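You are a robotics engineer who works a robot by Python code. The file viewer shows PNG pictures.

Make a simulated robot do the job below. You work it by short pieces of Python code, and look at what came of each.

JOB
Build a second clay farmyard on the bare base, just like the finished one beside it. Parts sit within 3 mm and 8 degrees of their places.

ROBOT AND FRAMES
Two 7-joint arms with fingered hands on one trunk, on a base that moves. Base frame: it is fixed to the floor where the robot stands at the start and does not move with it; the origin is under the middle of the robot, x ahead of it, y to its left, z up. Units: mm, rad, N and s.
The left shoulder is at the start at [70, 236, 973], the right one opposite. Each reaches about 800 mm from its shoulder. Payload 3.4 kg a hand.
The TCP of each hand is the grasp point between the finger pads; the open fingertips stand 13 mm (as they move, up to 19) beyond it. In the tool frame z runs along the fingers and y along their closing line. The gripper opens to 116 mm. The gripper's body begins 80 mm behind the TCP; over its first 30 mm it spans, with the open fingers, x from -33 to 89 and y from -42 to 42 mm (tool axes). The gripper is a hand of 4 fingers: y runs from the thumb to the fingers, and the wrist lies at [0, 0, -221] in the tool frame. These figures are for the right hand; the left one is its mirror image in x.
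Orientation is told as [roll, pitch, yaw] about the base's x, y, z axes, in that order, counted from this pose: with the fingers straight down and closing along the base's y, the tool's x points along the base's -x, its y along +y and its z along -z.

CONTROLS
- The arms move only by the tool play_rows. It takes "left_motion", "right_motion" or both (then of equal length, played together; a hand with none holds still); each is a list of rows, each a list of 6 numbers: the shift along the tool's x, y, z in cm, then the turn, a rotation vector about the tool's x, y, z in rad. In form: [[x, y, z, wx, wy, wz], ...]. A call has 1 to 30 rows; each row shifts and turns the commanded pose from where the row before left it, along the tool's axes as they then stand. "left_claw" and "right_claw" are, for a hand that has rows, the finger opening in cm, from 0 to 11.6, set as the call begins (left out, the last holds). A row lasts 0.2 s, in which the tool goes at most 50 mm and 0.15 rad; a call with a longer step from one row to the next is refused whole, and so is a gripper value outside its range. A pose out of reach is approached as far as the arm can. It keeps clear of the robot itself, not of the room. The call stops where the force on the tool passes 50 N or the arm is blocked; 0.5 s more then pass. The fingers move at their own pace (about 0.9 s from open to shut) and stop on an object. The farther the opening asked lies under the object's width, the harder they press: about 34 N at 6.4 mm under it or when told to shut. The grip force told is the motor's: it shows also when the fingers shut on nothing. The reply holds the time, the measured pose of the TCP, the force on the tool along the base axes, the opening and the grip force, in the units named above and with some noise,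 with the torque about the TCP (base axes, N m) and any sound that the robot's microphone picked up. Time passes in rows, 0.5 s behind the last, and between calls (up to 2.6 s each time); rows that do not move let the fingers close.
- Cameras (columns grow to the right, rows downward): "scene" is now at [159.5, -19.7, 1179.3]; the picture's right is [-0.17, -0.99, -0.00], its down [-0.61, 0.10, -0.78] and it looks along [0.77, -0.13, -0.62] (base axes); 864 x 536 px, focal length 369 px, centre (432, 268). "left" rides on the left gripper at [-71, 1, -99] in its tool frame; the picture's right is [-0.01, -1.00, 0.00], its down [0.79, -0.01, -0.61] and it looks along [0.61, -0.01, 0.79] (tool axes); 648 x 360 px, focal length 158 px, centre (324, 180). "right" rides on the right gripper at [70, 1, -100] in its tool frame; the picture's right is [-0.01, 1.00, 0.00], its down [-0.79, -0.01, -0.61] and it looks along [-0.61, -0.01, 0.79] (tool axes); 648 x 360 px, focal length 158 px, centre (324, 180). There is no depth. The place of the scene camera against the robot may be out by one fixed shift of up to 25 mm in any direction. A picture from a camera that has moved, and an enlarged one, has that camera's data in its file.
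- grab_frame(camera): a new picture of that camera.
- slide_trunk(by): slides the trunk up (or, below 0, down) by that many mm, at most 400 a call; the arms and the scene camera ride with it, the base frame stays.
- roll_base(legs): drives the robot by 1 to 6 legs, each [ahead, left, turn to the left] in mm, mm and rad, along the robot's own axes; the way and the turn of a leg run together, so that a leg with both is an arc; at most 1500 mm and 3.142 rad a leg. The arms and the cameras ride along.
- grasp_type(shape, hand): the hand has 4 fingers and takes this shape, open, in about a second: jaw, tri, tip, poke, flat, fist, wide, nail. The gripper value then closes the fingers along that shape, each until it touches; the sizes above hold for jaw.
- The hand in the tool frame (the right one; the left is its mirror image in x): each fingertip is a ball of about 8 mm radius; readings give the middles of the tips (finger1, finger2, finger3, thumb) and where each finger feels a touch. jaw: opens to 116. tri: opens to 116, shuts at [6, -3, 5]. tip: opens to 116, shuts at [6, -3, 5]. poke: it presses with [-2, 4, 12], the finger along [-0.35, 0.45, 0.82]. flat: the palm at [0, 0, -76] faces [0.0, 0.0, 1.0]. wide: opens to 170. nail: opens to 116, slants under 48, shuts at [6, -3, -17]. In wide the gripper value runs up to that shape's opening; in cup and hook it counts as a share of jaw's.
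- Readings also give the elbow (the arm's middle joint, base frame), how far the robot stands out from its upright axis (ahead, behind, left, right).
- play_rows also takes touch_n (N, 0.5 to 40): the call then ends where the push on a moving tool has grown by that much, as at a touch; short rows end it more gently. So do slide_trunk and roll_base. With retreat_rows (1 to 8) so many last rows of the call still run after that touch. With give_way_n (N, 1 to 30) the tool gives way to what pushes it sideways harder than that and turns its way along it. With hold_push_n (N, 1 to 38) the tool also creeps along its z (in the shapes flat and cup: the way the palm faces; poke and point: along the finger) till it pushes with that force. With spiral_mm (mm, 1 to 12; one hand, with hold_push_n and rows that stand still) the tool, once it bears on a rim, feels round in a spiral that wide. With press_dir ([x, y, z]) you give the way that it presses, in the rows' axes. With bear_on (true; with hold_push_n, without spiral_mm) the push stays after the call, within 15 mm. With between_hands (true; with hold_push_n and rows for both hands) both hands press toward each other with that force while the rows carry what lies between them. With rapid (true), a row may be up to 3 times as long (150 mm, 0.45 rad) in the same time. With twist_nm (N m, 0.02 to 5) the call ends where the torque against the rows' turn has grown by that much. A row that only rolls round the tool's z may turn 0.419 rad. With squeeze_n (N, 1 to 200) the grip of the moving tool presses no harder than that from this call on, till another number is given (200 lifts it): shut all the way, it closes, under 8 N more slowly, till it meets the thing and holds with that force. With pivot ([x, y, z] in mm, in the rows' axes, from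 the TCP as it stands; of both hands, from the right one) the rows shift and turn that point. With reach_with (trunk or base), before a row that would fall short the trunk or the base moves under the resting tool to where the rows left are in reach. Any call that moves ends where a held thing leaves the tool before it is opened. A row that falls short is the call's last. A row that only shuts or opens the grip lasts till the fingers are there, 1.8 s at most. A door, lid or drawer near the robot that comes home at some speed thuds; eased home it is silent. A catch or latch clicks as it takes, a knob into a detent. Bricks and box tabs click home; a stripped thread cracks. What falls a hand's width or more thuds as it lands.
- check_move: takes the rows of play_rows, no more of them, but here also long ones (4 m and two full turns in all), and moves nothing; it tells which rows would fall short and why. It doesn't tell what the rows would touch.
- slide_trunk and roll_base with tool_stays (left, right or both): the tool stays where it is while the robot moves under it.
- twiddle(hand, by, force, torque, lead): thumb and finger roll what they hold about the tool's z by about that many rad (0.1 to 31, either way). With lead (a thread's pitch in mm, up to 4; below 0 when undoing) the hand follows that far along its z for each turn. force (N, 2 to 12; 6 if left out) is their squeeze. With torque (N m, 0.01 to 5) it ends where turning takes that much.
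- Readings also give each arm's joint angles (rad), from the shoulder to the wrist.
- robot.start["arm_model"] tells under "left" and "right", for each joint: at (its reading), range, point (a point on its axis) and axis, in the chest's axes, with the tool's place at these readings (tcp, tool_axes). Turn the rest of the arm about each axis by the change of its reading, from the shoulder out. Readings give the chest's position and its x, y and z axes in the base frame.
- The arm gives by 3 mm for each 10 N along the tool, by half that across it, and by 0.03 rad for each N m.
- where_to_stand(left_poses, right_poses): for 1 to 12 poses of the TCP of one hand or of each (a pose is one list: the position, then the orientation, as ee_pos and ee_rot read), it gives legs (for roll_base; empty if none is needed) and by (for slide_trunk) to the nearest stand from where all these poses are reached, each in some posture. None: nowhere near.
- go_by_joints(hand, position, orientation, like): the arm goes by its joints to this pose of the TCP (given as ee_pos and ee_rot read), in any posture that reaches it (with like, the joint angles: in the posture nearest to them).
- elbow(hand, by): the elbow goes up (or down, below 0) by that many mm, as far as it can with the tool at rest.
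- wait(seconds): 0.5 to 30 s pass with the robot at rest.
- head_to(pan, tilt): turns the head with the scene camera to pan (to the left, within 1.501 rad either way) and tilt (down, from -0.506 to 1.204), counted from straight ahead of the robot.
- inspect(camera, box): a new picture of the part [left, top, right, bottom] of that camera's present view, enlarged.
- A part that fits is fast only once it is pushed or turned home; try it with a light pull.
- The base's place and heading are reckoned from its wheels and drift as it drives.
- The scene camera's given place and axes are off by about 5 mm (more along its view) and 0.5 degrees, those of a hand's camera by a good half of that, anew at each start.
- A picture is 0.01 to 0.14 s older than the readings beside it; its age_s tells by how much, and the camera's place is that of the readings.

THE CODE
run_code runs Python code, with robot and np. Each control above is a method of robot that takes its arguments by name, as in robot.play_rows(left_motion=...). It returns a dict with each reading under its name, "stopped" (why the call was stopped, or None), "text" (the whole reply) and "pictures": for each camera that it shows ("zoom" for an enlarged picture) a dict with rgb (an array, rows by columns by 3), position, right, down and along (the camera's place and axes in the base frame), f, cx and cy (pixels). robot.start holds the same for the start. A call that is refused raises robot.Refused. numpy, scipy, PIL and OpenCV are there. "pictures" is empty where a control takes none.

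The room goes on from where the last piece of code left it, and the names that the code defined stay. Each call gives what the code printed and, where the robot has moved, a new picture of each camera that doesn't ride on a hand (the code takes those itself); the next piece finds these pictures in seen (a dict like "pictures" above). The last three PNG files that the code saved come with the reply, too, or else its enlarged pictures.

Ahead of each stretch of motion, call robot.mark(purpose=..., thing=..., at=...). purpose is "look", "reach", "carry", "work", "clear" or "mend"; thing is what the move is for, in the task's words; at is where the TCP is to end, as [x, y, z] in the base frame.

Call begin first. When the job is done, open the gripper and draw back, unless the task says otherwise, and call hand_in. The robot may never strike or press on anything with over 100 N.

Request:
begin()

```text
The code runs in /workdir/runs/start0.
time: 0.0
left_ee_pos: [454.8, -28.0, 1072.2]
left_ee_rot: [0.001, 0.002, -0.001]
left_ft_force: [0.9, 0.6, 0.5]
left_torque: [0.0, 0.01, -0.02]
left_finger_gap: 115.5
left_grip_force: 0.0
left_shape: jaw
left_fingertips: [[-19.0, 66.1, 4.6], [18.7, 66.1, 5.4], [19.6, -66.2, 5.6], [-19.3, -66.2, 5.1]]
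left_joint angles: [2.306, -0.136, -1.66, 0.665, -0.941, 2.009, -0.658]
left_elbow: [271.3, 169.7, 1151.8]
right_ee_pos: [318.2, -366.6, 1091.9]
right_ee_rot: [0.002, 0.001, 0.001]
right_ft_force: [0.1, -1.0, 0.4]
right_torque: [-0.02, -0.01, -0.03]
right_finger_gap: 116.0
right_grip_force: 0.0
right_shape: jaw
right_fingertips: [[18.4, 66.7, 4.8], [-19.0, 65.8, 4.4], [-18.8, -66.4, 5.1], [18.7, -66.7, 5.1]]
right_joint angles: [0.272, 2.494, 0.168, 1.62, -0.593, 1.901, 1.742]
right_elbow: [38.1, -398.1, 1191.6]
trunk travel left (down, up): [-479.0, 461.0]
robot x, y, heading: [1.2, 2.4, 0.003]
stands out: [550.0, 263.0, 294.0, 468.0]
chest position: [2.0, -1.1, 972.7]
chest axes: [[1.0, 0.0, -0.002], [0.0, 1.0, 0.0014], [0.002, -0.0014, 1.0]]
head pan, tilt: [-0.168, 0.667]
at 0 s; pictures: scene
```

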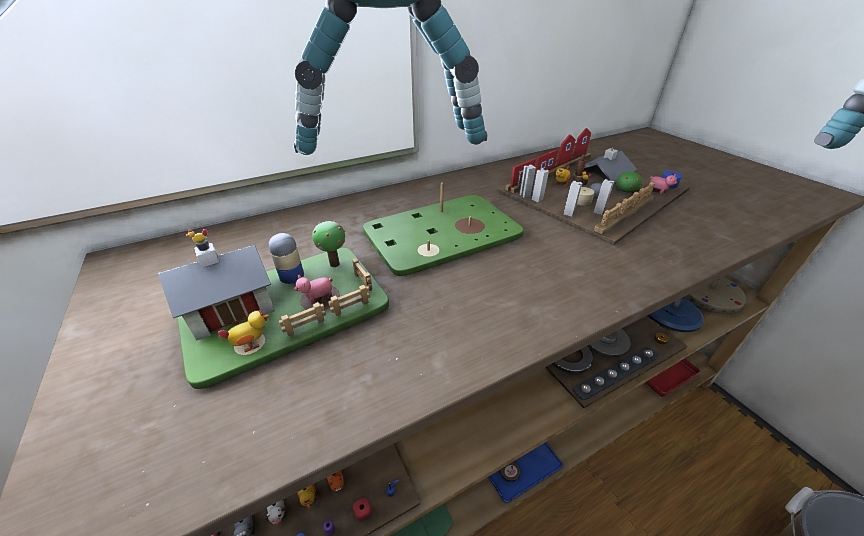

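```python
import numpy as np, json
from PIL import Image
print(robot.start.keys())
print(robot.start['arm_model'])
p=robot.start['pictures']['scene']; print({k:v for k,v in p.items() if k!='rgb'})
def save(r,name,cam='zoom'):
    Image.fromarray(np.asarray(r['pictures'][cam]['rgb']).astype(np.uint8)).save(name)
Z={}
for n,b in dict(model=[150,200,400,400],base=[350,160,540,290],tray=[490,115,700,250]).items():
    r=robot.inspect(camera='scene',box=b); Z[n]=r['pictures']['zoom']; save(r,n+'.png'); print(r['text'], Z[n]['rgb'].shape)
```

```text
dict_keys(['stopped', 'text', 'time', 'left_ee_pos', 'left_ee_rot', 'left_ft_force', 'left_torque', 'left_finger_gap', 'left_grip_force', 'left_shape', 'left_fingertips', 'left_joint angles', 'left_elbow', 'right_ee_pos', 'right_ee_rot', 'right_ft_force', 'right_torque', 'right_finger_gap', 'right_grip_force', 'right_shape', 'right_fingertips', 'right_joint angles', 'right_elbow', 'trunk travel left (down, up)', 'robot x, y, heading', 'stands out', 'chest position', 'chest axes', 'head pan, tilt', 'pictures', 'arm_model'])
{'left': {'at': [2.30541, -0.13544, -1.66033, 0.66549, -0.94143, 2.00887, -0.65869], 'range': [[-1.15192, 2.96706], [-0.40143, 2.56563], [-2.56563, 2.56563], [0.03491, 2.51327], [-2.86234, 2.86234], [-2.00713, 2.00713], [-3.00197, 3.00197]], 'point': [[68.1, 170.6, 0.0], [68.1, 237.5, -0.1], [128.3, 226.5, 54.5], [267.7, 172.5, 177.5], [335.3, 122.9, 234.4], [449.4, -24.6, 322.6], [449.6, -24.8, 267.6]], 'axis': [[0.0, -1.0, 0.0014], [-0.6717, 0.0011, 0.7408], [-0.734, 0.1341, -0.6657], [0.678, 0.0876, -0.7298], [-0.5529, 0.715, -0.4278], [0.7907, 0.6123, 0.0014], [-0.0035, 0.0022, 1.0]], 'slides': [False, False, False, False, False, False, False], 'tcp': [450.2, -25.1, 101.2], 'tool_axes': [[-1.0, -0.0003, -0.0035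], [-0.0003, 1.0, -0.0022], [0.0035, -0.0022, -1.0]]}, 'right': {'at': [0.27175, 2.49425, 0.16773, 1.61897, -0.59289, 1.90031, 1.74254], 'range': [[-1.15192, 2.96706], [-0.40143, 2.56563], [-2.56563, 2.56563], [0.03491, 2.51327], [-2.86234, 2.86234], [-2.00713, 2.00713], [-3.00197, 3.00197]], 'point': [[68.1, -167.8, 0.5], [68.1, -234.7, 0.6], [50.4, -284.1, 63.6], [35.6, -395.5, 221.2], [121.1, -396.8, 275.4], [313.3, -363.3, 342.6], [313.5, -363.4, 287.6]], 'axis': [[0.0, -1.0, 0.0014], [-0.9628, -0.0004, -0.2703], [-0.2156, -0.602, 0.7688], [-0.3215, 0.7872, 0.5263], [0.9314, 0.1625, 0.3258], [-0.1711, 0.9852, -0.0024], [0.0027, -0.002, -1.0]], 'slides': [False, False, False, False, False, False, False], 'tcp': [313.9, -363.7, 121.2], 'tool_axes': [[-1.0, -0.0003, -0.0027], [-0.0003, 1.0, -0.002], [0.0027, -0.002, -1.0]]}}
{'position': array([ 159.5,  -19.7, 1179.3]), 'right': array([-0.1666, -0.986 , -0.0011]), 'down': array([-0.6108,  0.104 , -0.7849]), 'along': array([ 0.7741, -0.1301, -0.6196]), 'f': 368.8, 'cx': 432.0, 'cy': 268.0, 'age_s': 0.066}
2.68 times; it has an f, cx and cy of its own (536, 864, 3)
4.12 times; it has an f, cx and cy of its own (536, 864, 3)
3.97 times; it has an f, cx and cy of its own (536, 864, 3)
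at 0 s; pictures: model.png, base.png, tray.png
```

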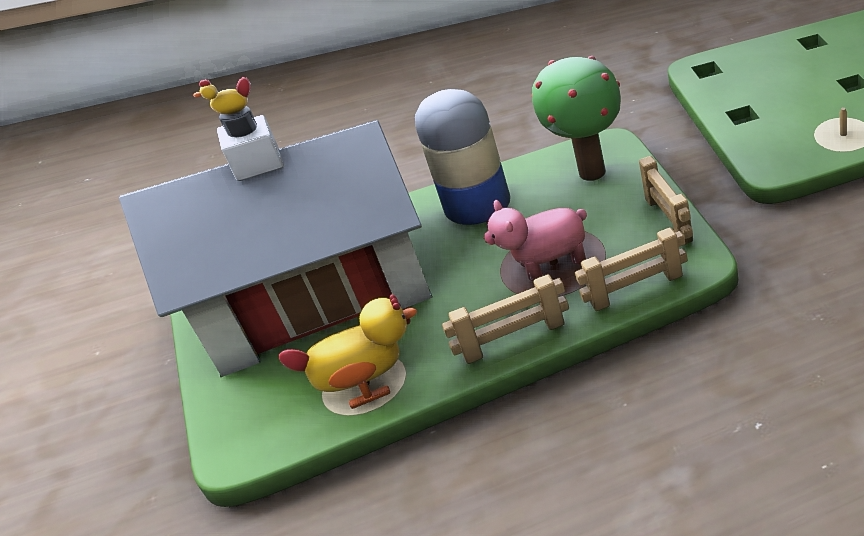

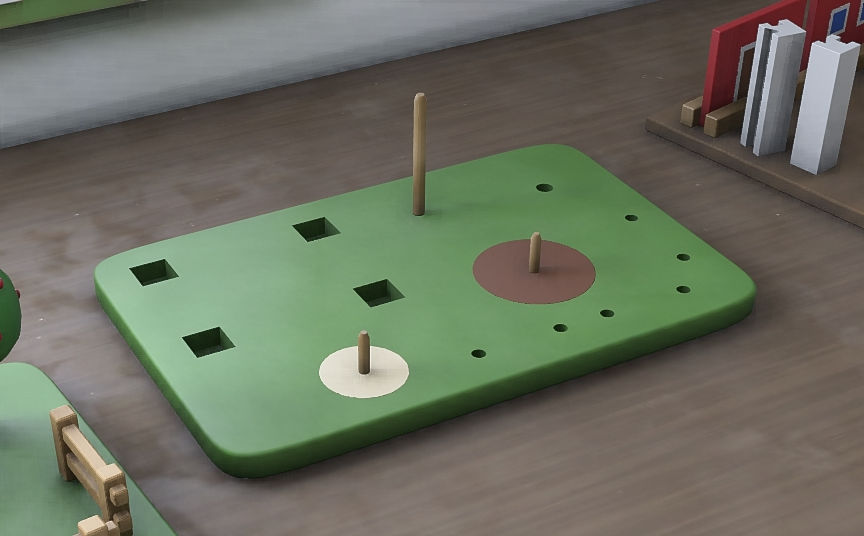

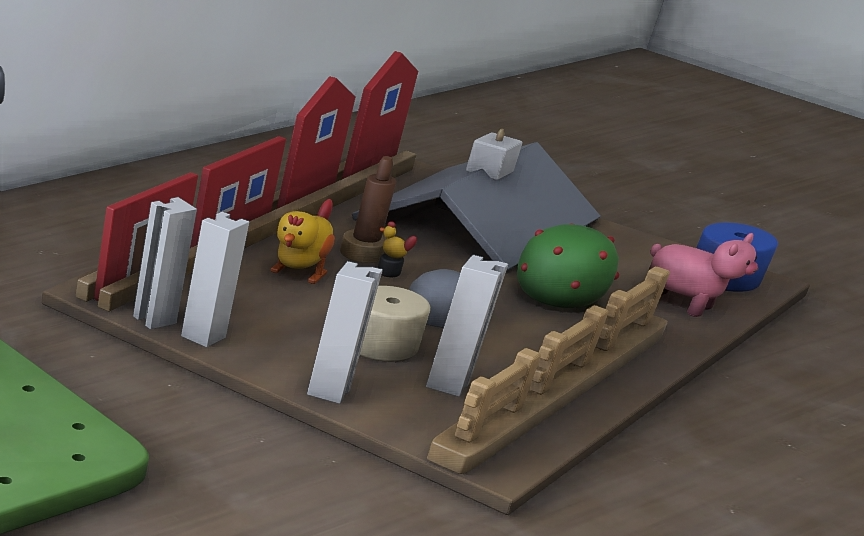

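```python
for n,b in dict(m1=[150,220,294,350],t1=[495,130,615,220],t2=[570,130,700,240]).items():
    r=robot.inspect(camera='scene',box=b); Z[n]=r['pictures']['zoom']; save(r,n+'.png'); print(r['text'], Z[n]['rgb'].shape,{k:v for k,v in Z[n].items() if k!='rgb'})
```

```text
4.12 times; it has an f, cx and cy of its own (536, 864, 3) {'position': array([ 159.5,  -19.7, 1179.3]), 'right': array([-0.1666, -0.986 , -0.0011]), 'down': array([-0.6108,  0.104 , -0.7849]), 'along': array([ 0.7741, -0.1301, -0.6196]), 'f': 1520.7, 'cx': 1297.8, 'cy': 197.9, 'age_s': 0.066}
5.96 times; it has an f, cx and cy of its own (536, 864, 3) {'position': array([ 159.5,  -19.7, 1179.3]), 'right': array([-0.1666, -0.986 , -0.0011]), 'down': array([-0.6108,  0.104 , -0.7849]), 'along': array([ 0.7741, -0.1301, -0.6196]), 'f': 2196.6, 'cx': -300.5, 'cy': 821.9, 'age_s': 0.066}
4.87 times; it has an f, cx and cy of its own (536, 864, 3) {'position': array([ 159.5,  -19.7, 1179.3]), 'right': array([-0.1666, -0.986 , -0.0011]), 'down': array([-0.6108,  0.104 , -0.7849]), 'along': array([ 0.7741, -0.1301, -0.6196]), 'f': 1797.2, 'cx': -557.2, 'cy': 672.4, 'age_s': 0.066}
at 0 s; pictures: m1.png, t1.png, t2.png
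```

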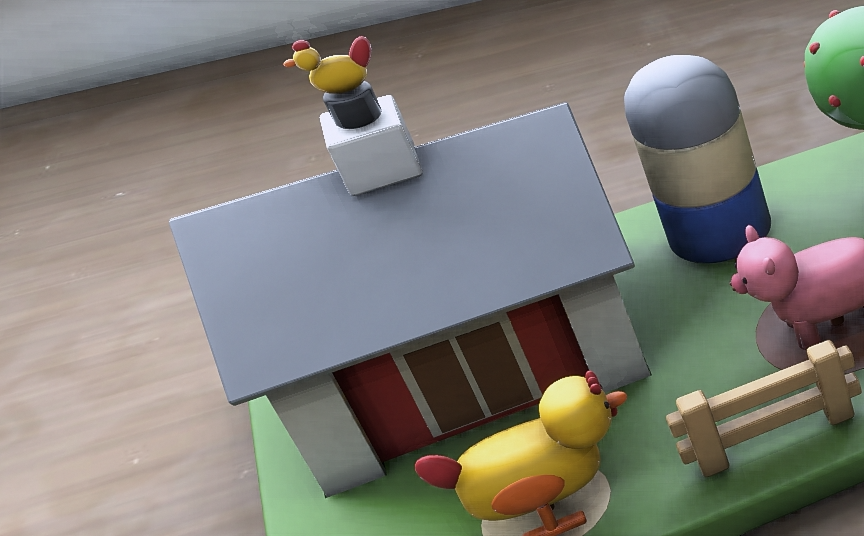

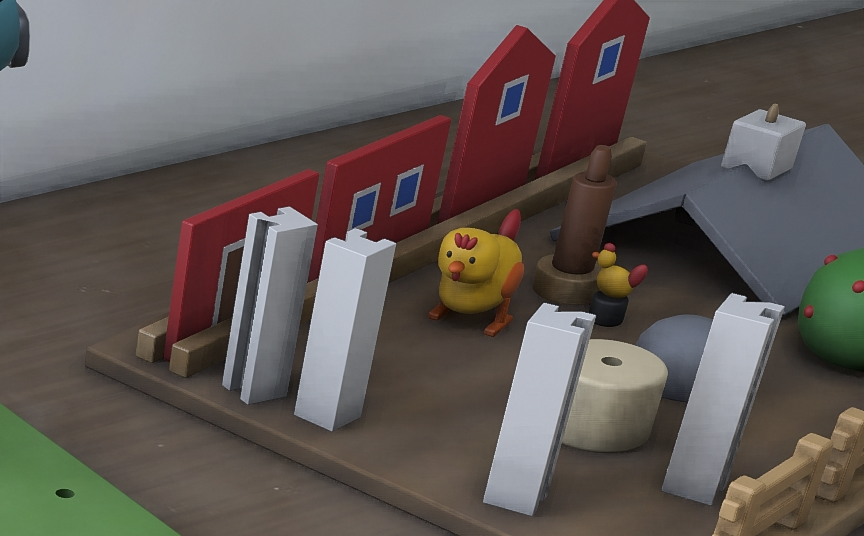

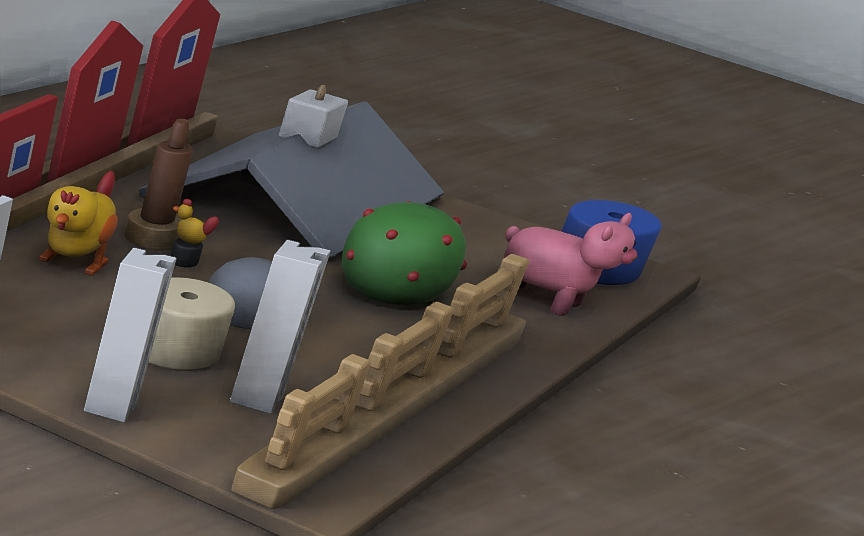

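```python
for c in ['left','right']:
    r=robot.grab_frame(camera=c); Z[c+'0']=r['pictures'][c]; save(r,c+'0.png',c); print(r['text'],{k:v for k,v in Z[c+'0'].items() if k!='rgb'})
```

```text
taken {'position': array([ 526.1,  -28. , 1169.9]), 'right': array([ 0.0101, -1.    , -0.0017]), 'down': array([-0.7943, -0.0091,  0.6074]), 'along': array([-0.6075, -0.0048, -0.7943]), 'f': 158.2, 'cx': 324.0, 'cy': 180.0, 'age_s': 0.072}
taken {'position': array([ 248.7, -364.8, 1190.8]), 'right': array([ 8.7e-03,  1.0e+00, -2.0e-04]), 'down': array([ 0.7961, -0.0068,  0.6052]), 'along': array([ 0.6051, -0.0054, -0.7961]), 'f': 158.2, 'cx': 324.0, 'cy': 180.0, 'age_s': 0.081}
at 0 s; pictures: left0.png, right0.png
```

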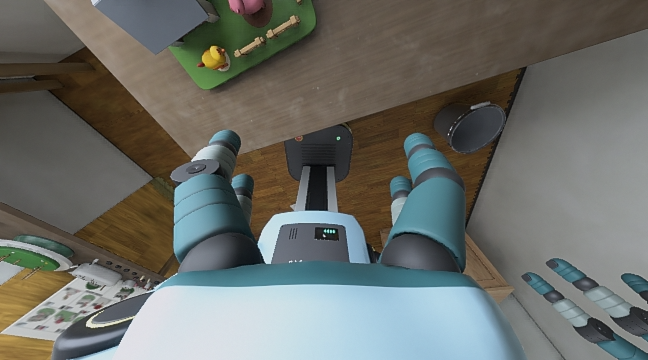

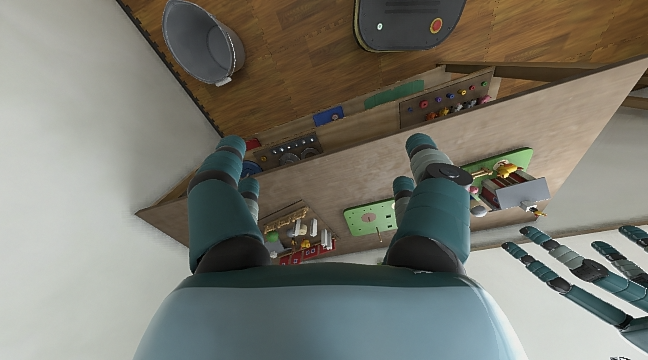

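```python
import cv2, pickle
from scipy.spatial.transform import Rotation as Rot
from scipy.optimize import least_squares
def ray(p,u,v):
    d=np.array(p['along'])+np.array(p['right'])*(u-p['cx'])/p['f']+np.array(p['down'])*(v-p['cy'])/p['f']
    return np.array(p['position'],float), d/np.linalg.norm(d)
def onz(p,u,v,z):
    o,d=ray(p,u,v); return o+d*(z-o[2])/d[2]
def proj(p,X):
    X=np.asarray(X,float); d=X-np.array(p['position'])
    w=d@np.array(p['along'])
    return np.stack([p['cx']+p['f']*(d@np.array(p['right']))/w, p['cy']+p['f']*(d@np.array(p['down']))/w],-1)
def tri(obs):
    A=np.zeros((3,3));b=np.zeros(3);R=[]
    for p,u,v in obs:
        o,d=ray(p,u,v); M=np.eye(3)-np.outer(d,d); A+=M;b+=M@o;R.append((o,M))
    X=np.linalg.solve(A,b)
    return X,[round(float(np.linalg.norm(M@(X-o))),2) for o,M in R]
def zoom(cam,box,name):
    r=robot.inspect(camera=cam,box=[int(x) for x in box]); Z[name]=r['pictures']['zoom']; save(r,name+'.png'); return Z[name]
np.set_printoptions(precision=2,suppress=True,linewidth=160)
zoom('left',[170,0,330,100],'l1'); zoom('right',[440,135,560,225],'r1'); zoom('right',[250,185,410,275],'r2')
for n in ['l1','r1','r2']: print(Z[n]['rgb'].shape,Z[n]['f'])
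```

```text
(360, 648, 3) 569.4
(360, 648, 3) 632.7
(360, 648, 3) 632.7
at 0 s; pictures: l1.png, r1.png, r2.png
```

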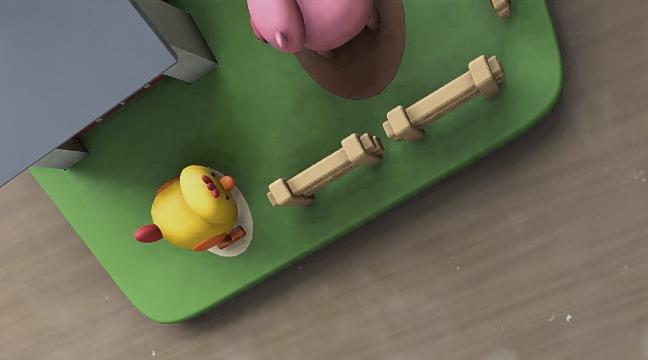

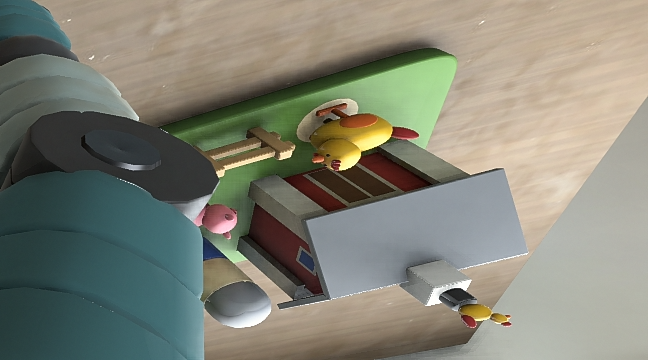

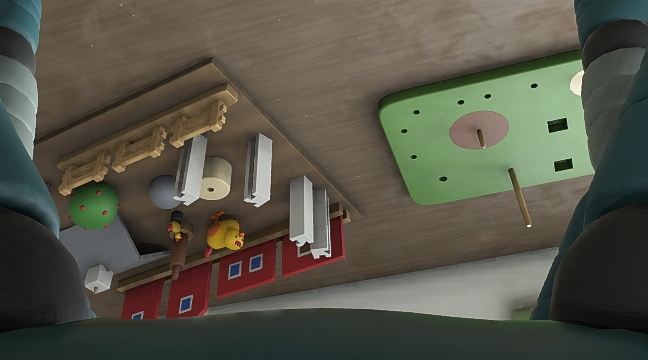

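```python
print('roof FR',tri([(Z['m1'],633,265),(Z['l1'],177,62),(Z['r1'],304,221)]))
print('roof FR',tri([(Z['l1'],177,62),(Z['r1'],304,221)]))
print('roof FL',tri([(Z['m1'],230,402),(Z['r1'],503,168)]))
print('ridge L',tri([(Z['m1'],170,220),(Z['r1'],528,253)]))
print('ridge R',tri([(Z['m1'],567,103),(Z['r1'],329,298)]))
print('post FR',tri([(Z['m1'],650,375),(Z['l1'],217,65)]))
print('speck',tri([(Z['model'],758,426),(Z['l1'],569,317)]))
pr=dict(tree=((544,187),(443,179)),f1=((631,218),(414,157)),f2=((683,257),(404,131)),f3=((683,289),(416,112)),f4=((607,313),(461,102)),f5=((560,328),(488,96)),f6=((478,353),(534,86)),pin=((420,94),(529,227)))
for k,(a,b) in pr.items(): print(k,tri([(Z['base'],*a),(Z['r2'],*b)]))
print('tray corner',tri([(Z['tray'],511,500),(Z['r2'],213,63)]))
print('tray corner2',tri([(Z['tray'],43,294),(Z['r2'],364,218)]))
```

```text
roof FR (array([568.93, 137.39, 843.51]), [7.8, 4.36, 11.07])
roof FR (array([572.99, 152.44, 824.41]), [3.39, 3.39])
roof FL (array([511.69, 232.7 , 852.16]), [9.18, 9.18])
ridge L (array([558.06, 251.61, 886.  ]), [8.97, 8.97])
ridge R (array([602.91, 147.66, 885.38]), [9.16, 9.16])
post FR (array([578.69, 145.22, 795.14]), [1.49, 1.49])
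speck (array([475.88, -19.78, 777.41]), [4.81, 4.81])
tree (array([ 820.  , -218.63,  796.69]), [7.95, 7.95])
f1 (array([ 781.97, -252.88,  797.19]), [7.71, 7.71])
f2 (array([ 742.16, -266.46,  797.09]), [7.97, 7.97])
f3 (array([ 715.04, -257.54,  797.03]), [8.14, 8.14])
f4 (array([ 700.93, -217.28,  797.52]), [8.12, 8.12])
f5 (array([ 693.17, -193.52,  797.31]), [8.08, 8.08])
f6 (array([ 680.74, -153.72,  796.95]), [8.17, 8.17])
pin (array([ 805.51, -150.28,  860.19]), [7.51, 7.51])
tray corner (array([ 649.31, -443.12,  795.96]), [7.62, 7.62])
tray corner2 (array([ 897.1 , -297.1 ,  791.39]), [6.63, 6.63])
at 0 s; pictures: none, as the robot has not moved
```

```python
zoom('scene',[280,80,500,170],'ft'); zoom('scene',[780,80,864,160],'ft2'); zoom('scene',[250,205,400,345],'m2')
```

```text
at 0 s; pictures: ft.png, ft2.png, m2.png
```

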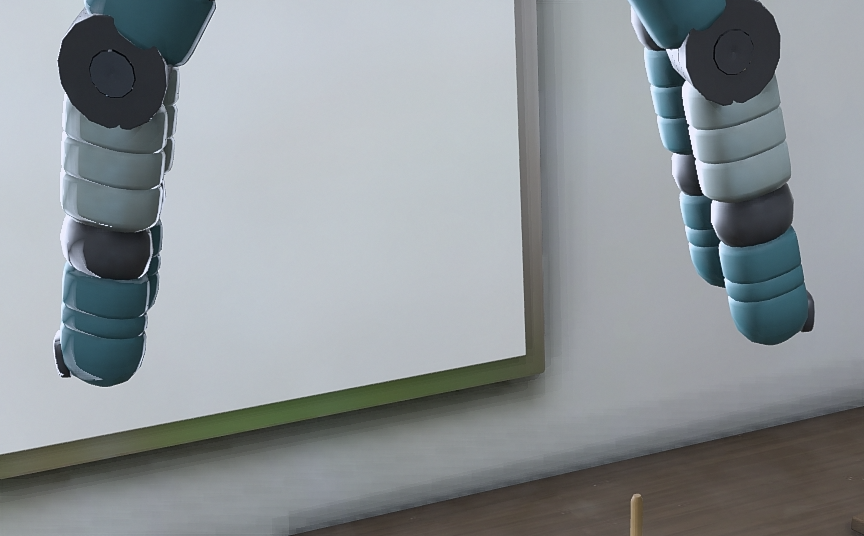

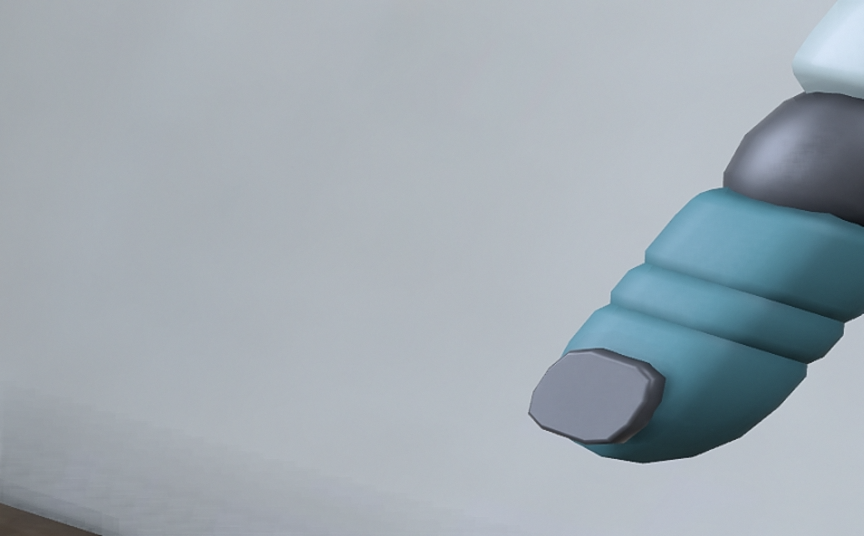

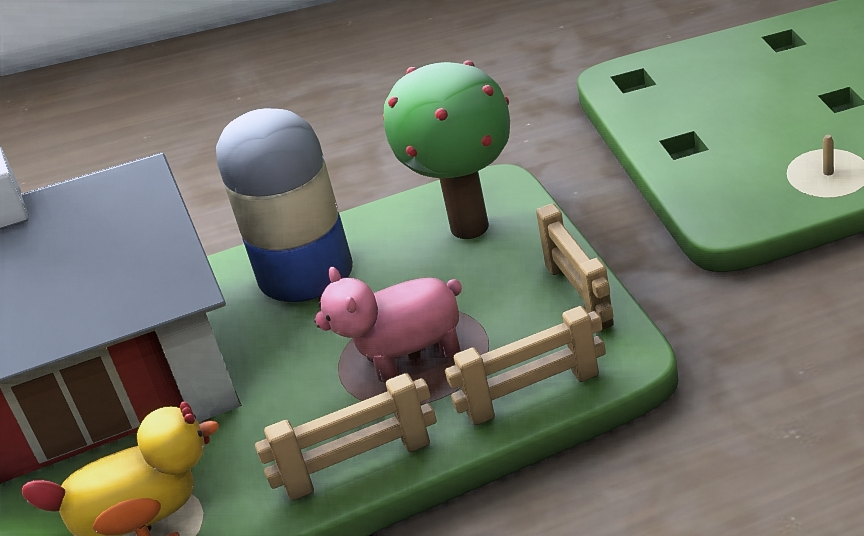

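```python
def adj(p,s,w=(0,0,0)):
    q=dict(p); R=Rot.from_rotvec(w).as_matrix(); q['position']=np.array(p['position'])+s
    for k in ['right','down','along']: q[k]=R@np.array(p[k])
    return q
pts=[[('m1',633,265),('l1',177,62),('r1',304,221)],[('m1',230,402),('r1',503,168)],[('m1',170,220),('r1',528,253)],[('m1',567,103),('r1',329,298)],[('m1',650,375),('l1',217,65)],[('model',758,426),('l1',569,317)],[('tray',511,500),('r2',213,63)],[('tray',43,294),('r2',364,218)],[('m1',627,398),('l1',235,183),('r1',312,159)]]
pts+=[[('base',*a),('r2',*b)] for a,b in pr.values()]
known=[('ft',103,348,(435.8,38.1,1067)),('ft',767,308,(435.8,-94.2,1067)),('ft2',620,380,(337,-300.5,1087))]
def cams(x):
    C={}
    for n in Z:
        if n in('l1','left0'): C[n]=adj(Z[n],x[6:9],x[9:12])
        elif n in('r1','r2','right0'): C[n]=adj(Z[n],x[12:15],x[15:18])
        else: C[n]=adj(Z[n],x[0:3],x[3:6])
    return C
def res(x):
    C=cams(x); r=[]
    for o in pts:
        X,_=tri([(C[n],u,v) for n,u,v in o])
        for n,u,v in o: r+=list((proj(C[n],X)-[u,v])/1.5)
    for n,u,v,X in known: r+=list((proj(C[n],X)-[u,v])/(C[n]['f']/150))
    r+=list(x[0:3]/20)+list(x[3:6]/0.006)+list(x[6:9]/2)+list(x[9:12]/0.004)+list(x[12:15]/2)+list(x[15:18]/0.004)
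    return np.array(r)
s=least_squares(res,np.zeros(18),x_scale=[1,1,1,.01,.01,.01]*3); print(s.x.reshape(6,3)*np.array([1,1000]*3)[:,None],s.cost); C=cams(s.x); sx0=s.x.copy()
for o in pts: print(o[0],tri([(C[n],u,v) for n,u,v in o]))
```

```text
[[-15.26  10.42 -12.19]
 [ -2.18  -1.56  -0.13]
 [ -1.59  -0.15   0.94]
 [ -0.22   2.21   1.83]
 [  1.21  -1.31   0.07]
 [  0.38  -0.89  -4.94]] 5.886593602060179
('m1', 633, 265) (array([572.58, 149.14, 826.99]), [0.5, 0.2, 0.59])
('m1', 230, 402) (array([525.52, 261.06, 826.28]), [0.07, 0.07])
('m1', 170, 220) (array([576.3 , 282.64, 860.95]), [0.17, 0.17])
('m1', 567, 103) (array([621.82, 170.3 , 861.88]), [0.66, 0.66])
('m1', 650, 375) (array([579.94, 159.65, 768.04]), [0.08, 0.08])
('model', 758, 426) (array([470.4 , -14.87, 753.72]), [0.38, 0.38])
('tray', 511, 500) (array([ 663.92, -452.05,  772.28]), [0.01, 0.01])
('tray', 43, 294) (array([ 923.65, -300.13,  767.99]), [0.83, 0.83])
('m1', 627, 398) (array([533.15, 151.15, 802.05]), [0.26, 0.21, 0.32])
('base', 544, 187) (array([ 843.93, -217.79,  772.85]), [0.24, 0.24])
('base', 631, 218) (array([ 803.49, -253.49,  773.66]), [0.05, 0.05])
('base', 683, 257) (array([ 761.63, -267.54,  773.58]), [0.15, 0.15])
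('base', 683, 289) (array([ 733.32, -258.1 ,  773.41]), [0.24, 0.24])
('base', 607, 313) (array([ 718.88, -215.91,  773.67]), [0.12, 0.12])
('base', 560, 328) (array([ 710.97, -190.99,  773.3 ]), [0.01, 0.01])
('base', 478, 353) (array([ 698.33, -149.22,  772.64]), [0.0, 0.0])
('base', 420, 94) (array([ 829.47, -146.21,  839.06]), [0.15, 0.15])
at 0 s; pictures: none, as the robot has not moved
```

```python
S0=adj(robot.start['pictures']['scene'],sx0[:3],sx0[3:6])
for nm,uv in dict(e1=(200,527),e2=(430,418),e3=(830,222),c=(862,200),b1=(88,252),b2=(650,128),l=(0,500)).items(): print(nm,onz(S0,*uv,756))
for nm,uv in dict(h1=(154,271),h2=(316,228),h3=(379,292),h4=(208,341),hen=(364,372),pig=(535,271),silo=(419,213)).items(): print(nm,onz(C['base'],*uv,772))
for nm,uv in dict(p1=(160,318),p2=(208,336),p3=(330,392),p4=(452,385),hen=(300,275),trunk=(363,255),vane=(392,272),beige=(392,345),dome=(445,315),crown=(568,290),pig=(690,300),blue=(735,280),roof=(480,225),w1=(145,280),w4=(375,180),f1=(490,440),f3=(630,345),c1=(43,294),c2=(511,500),c3=(808,285)).items(): print(nm,onz(C['tray'],*uv,767))
zoom('scene',[0,380,864,536],'low')
```

```text
e1 [302.92 187.59 756.  ]
e2 [375.71 -46.35 756.  ]
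e3 [ 675.65 -966.06  756.  ]
c [  747.55 -1140.99   756.  ]
b1 [817.09 541.71 756.  ]
b2 [1313.4  -979.28  756.  ]
l [360.92 392.33 756.  ]
h1 [794.76  -7.62 772.  ]
h2 [823.04 -91.86 772.  ]
h3 [ 757.54 -113.59  772.  ]
h4 [729.29 -28.95 772.  ]
hen [693.1  -95.86 772.  ]
pig [ 763.74 -192.5   772.  ]
silo [ 829.5  -146.94  772.  ]
p1 [ 882.02 -359.13  767.  ]
p2 [ 855.98 -378.31  767.  ]
p3 [ 783.83 -418.6   767.  ]
p4 [ 779.92 -488.09  767.  ]
hen [ 922.69 -466.15  767.  ]
trunk [ 943.33 -518.54  767.  ]
vane [ 917.21 -524.7   767.  ]
beige [ 828.2  -478.07  767.  ]
dome [ 857.75 -527.29  767.  ]
crown [ 876.05 -618.56  767.  ]
pig [ 851.51 -683.43  767.  ]
blue [ 871.64 -728.55  767.  ]
roof [ 973.85 -616.96  767.  ]
w1 [ 931.91 -368.53  767.  ]
w4 [1056.95 -585.08  767.  ]
f1 [ 723.75 -477.8   767.  ]
f3 [ 805.64 -612.68  767.  ]
c1 [ 923.8  -300.51  767.  ]
c2 [ 670.88 -457.97  767.  ]
c3 [ 857.95 -768.2   767.  ]
at 0 s; pictures: low.png
```

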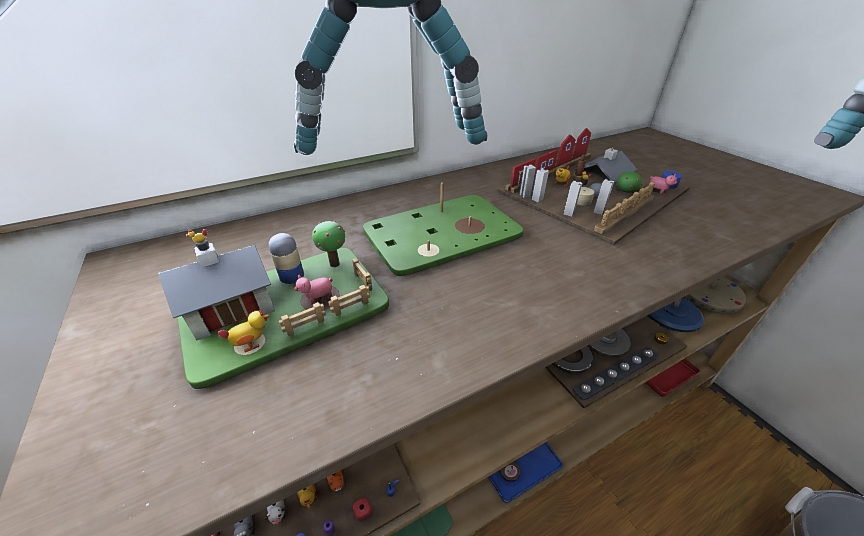

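```python
print(tri([(Z['left0'],299,137),(Z['right0'],437,26)]),tri([(Z['left0'],338,138),(Z['right0'],381,27)]))
zoom('left',[240,110,400,250],'lb'); zoom('right',[330,0,500,95],'rb')
```

```text
(array([138.6 , 126.66, 233.15]), [3.99, 3.99]) (array([ 138.07, -115.94,  235.83]), [1.48, 1.48])
at 0 s; pictures: lb.png, rb.png
```

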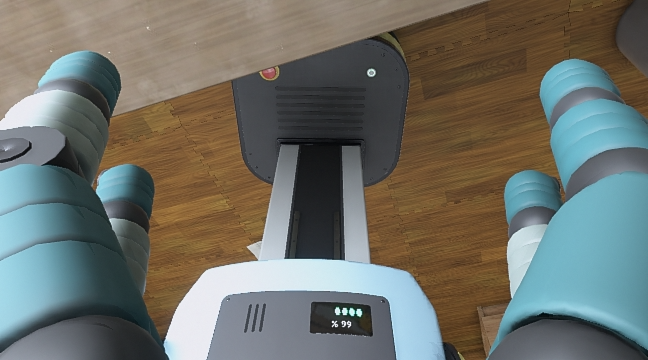

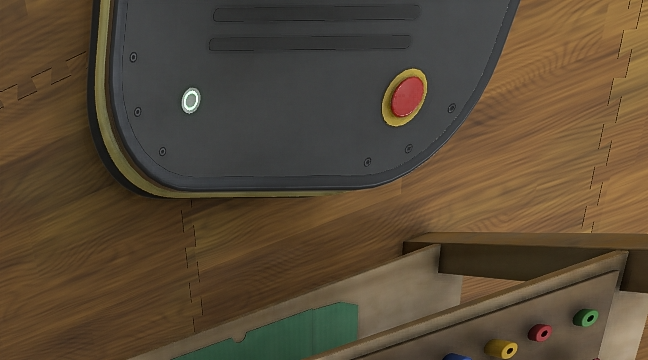

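```python
for uv in [(105,60),(110,130),(135,170),(180,190),(340,190),(400,172),(460,120),(510,30)]: print(uv,onz(Z['rb'],*uv,225))
for uv in [(88,70),(95,140),(130,190),(170,197),(300,197)]: print('low',uv,onz(Z['rb'],*uv,70))
for uv in [(233,90),(248,170),(408,80),(398,170),(365,185)]: print('L',uv,onz(Z['lb'],*uv,225))
nrm=np.array([.952,.307]); 
for uv in [(403,243),(403,253),(412,236)]: X=onz(Z['rb'],*uv,0); print('leg',X,X[:2]@nrm)
print('table edge', [onz(Z['right0'],*uv,756)[:2]@nrm for uv in [(140,213),(640,57)]], [onz(Z['left0'],*uv,756)[:2]@nrm for uv in [(200,157),(640,31)]])
print('shelf',tri([(Z['right0'],400,102),(S0,419,507)]), tri([(Z['right0'],314,114),(S0,564,461)]))
r=robot.where_to_stand(right_poses=[[795,-8,830,0,0,0.31],[1057,-585,830,0,0,0.5],[872,-729,800,0,0,0.3]]); print(r['text'])
r=robot.where_to_stand(right_poses=[[795,-8,830,0,0,0.31],[882,-359,830,0,0,0.5]]); print(r['text'])
```

```text
(105, 60) [  99.98 -221.36  225.  ]
(110, 130) [ 158.6  -208.48  225.  ]
(135, 170) [ 195.17 -173.34  225.  ]
(180, 190) [ 214.66 -114.44  225.  ]
(340, 190) [216.4   84.92 225.  ]
(400, 172) [199.88 152.56 225.  ]
(460, 120) [153.46 203.94 225.  ]
(510, 30) [ 80.54 224.46 225.  ]
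low (88, 70) [  85.2  -219.72   70.  ]
low (95, 140) [ 154.25 -203.     70.  ]
low (130, 190) [ 208.57 -146.56   70.  ]
low (170, 197) [216.96 -87.27  70.  ]
low (300, 197) [218.6  101.74  70.  ]
L (233, 90) [ 84.09 222.7  225.  ]
L (248, 170) [-163.25  214.53  225.  ]
L (408, 80) [ 115.32 -211.96  225.  ]
L (398, 170) [-158.37 -216.17  225.  ]
L (365, 185) [-214.13 -124.53  225.  ]
leg [275.65 314.01   0.  ] 358.8208289115945
leg [288.74 319.47   0.  ] 372.95533668446575
leg [266.74 324.58   0.  ] 353.584207775495
table edge [np.float64(362.00046250111615), np.float64(336.33948713402947)] [np.float64(381.23510927635704), np.float64(353.55625008389086)]
shelf (array([400.12, -29.17, 421.99]), [0.85, 0.85]) (array([ 519.48, -426.38,  174.67]), [6.95, 6.95])
legs: None
by: None
legs: [[150.0, -225.0, 0.0], [0.0, 0.0, 1.047]]
by: 100.0
at 0 s; pictures: scene
```

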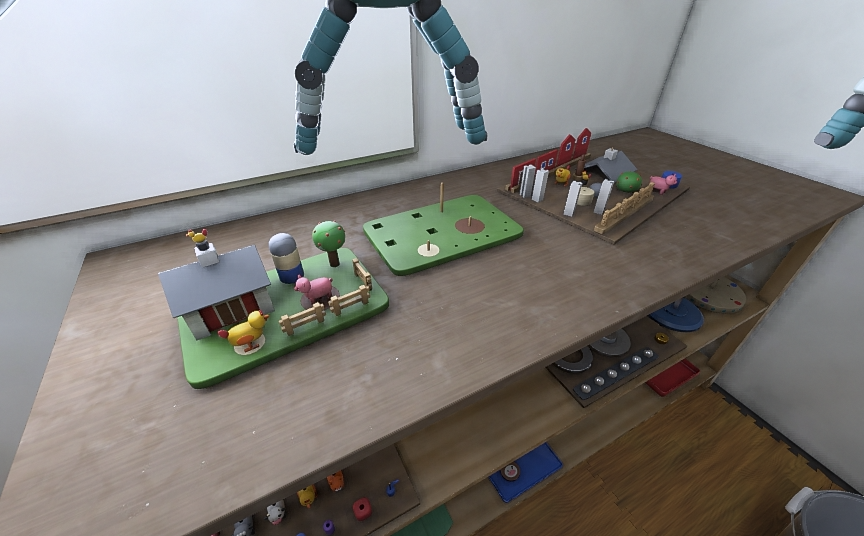

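```python
import time
SZ={'scene':(864,536,368.8,432,268),'left':(648,360,158.2,324,180),'right':(648,360,158.2,324,180)}
def mosaic(cam,box,k=6,name=None):
    W,H,f0,cx0,cy0=SZ[cam]
    l,t,r_,b=[int(round(x)) for x in box]; l=max(l,0);t=max(t,0);r_=min(r_,W);b=min(b,H)
    tw,th=int(W/k),int(H/k)
    out=np.zeros(((b-t)*k,(r_-l)*k,3),np.float32); wt=np.zeros(out.shape[:2],np.float32)
    F=f0*k; CX=(cx0-l)*k; CY=(cy0-t)*k
    nx=max(1,int(np.ceil((r_-l-2)/(tw-2)))); ny=max(1,int(np.ceil((b-t-2)/(th-2))))
    xs=np.linspace(l,max(l,r_-tw),nx); ys=np.linspace(t,max(t,b-th),ny); P=[]
    for y in ys:
        for x in xs:
            x0=int(min(round(x),W-tw)); y0=int(min(round(y),H-th))
            p=robot.inspect(camera=cam,box=[x0,y0,x0+tw,y0+th])['pictures']['zoom']; P.append(p)
            s=F/p['f']
            # pixel centres at +0.5
            M=np.array([[s,0,CX-s*p['cx']+0.5*s-0.5],[0,s,CY-s*p['cy']+0.5*s-0.5]])
            im=np.asarray(p['rgb']).astype(np.float32)
            w=np.ones(im.shape[:2],np.float32); w[:2]=w[-2:]=1e-3; w[:,:2]=w[:,-2:]=1e-3
            w2=cv2.warpAffine(w,M,out.shape[1::-1],flags=cv2.INTER_NEAREST)
            out+=cv2.warpAffine(im,M,out.shape[1::-1],flags=cv2.INTER_LINEAR,borderMode=cv2.BORDER_REPLICATE)*w2[...,None]; wt+=w2
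    q={k_:np.mean([p[k_] for p in P],0) for k_ in ['position','right','down','along']}
    q.update(rgb=(out/np.maximum(wt,1e-6)[...,None]).clip(0,255).astype(np.uint8),f=F,cx=CX,cy=CY,cam=cam,spread=np.std([p['position'] for p in P],0),n=len(P))
    if name: Z[name]=q
    return q
def crop(p,box,s=1):
    l,t,r_,b=[int(x) for x in box]; H,W=p['rgb'].shape[:2]; l=max(l,0);t=max(t,0);r_=min(r_,W);b=min(b,H)
    q=dict(p); im=np.asarray(p['rgb'])[t:b,l:r_].astype(np.uint8)
    if s!=1: im=cv2.resize(im,None,fx=s,fy=s,interpolation=cv2.INTER_CUBIC if s>1 else cv2.INTER_AREA)
    q.update(rgb=im,f=p['f']*s,cx=(p['cx']-l)*s,cy=(p['cy']-t)*s); return q
def show(p,name): Image.fromarray(np.asarray(p['rgb']).astype(np.uint8)).save(name+'.png')
t0=time.time()
mosaic('scene',[150,205,400,395],name='A_model'); mosaic('scene',[355,170,530,285],name='A_base'); mosaic('scene',[492,120,695,248],name='A_tray'); mosaic('left',[90,0,330,100],name='A_left'); mosaic('right',[440,135,560,225],name='A_right')
print(time.time()-t0,[(Z[n]['n'],Z[n]['spread']) for n in ['A_model','A_left']])
show(Z['A_model'],'a');show(Z['A_left'],'b');show(Z['A_tray'],'c')
```

```text
14.79231595993042 [(6, array([0., 0., 0.])), (6, array([0., 0., 0.]))]
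at 0 s; pictures: a.png, b.png, c.png
```

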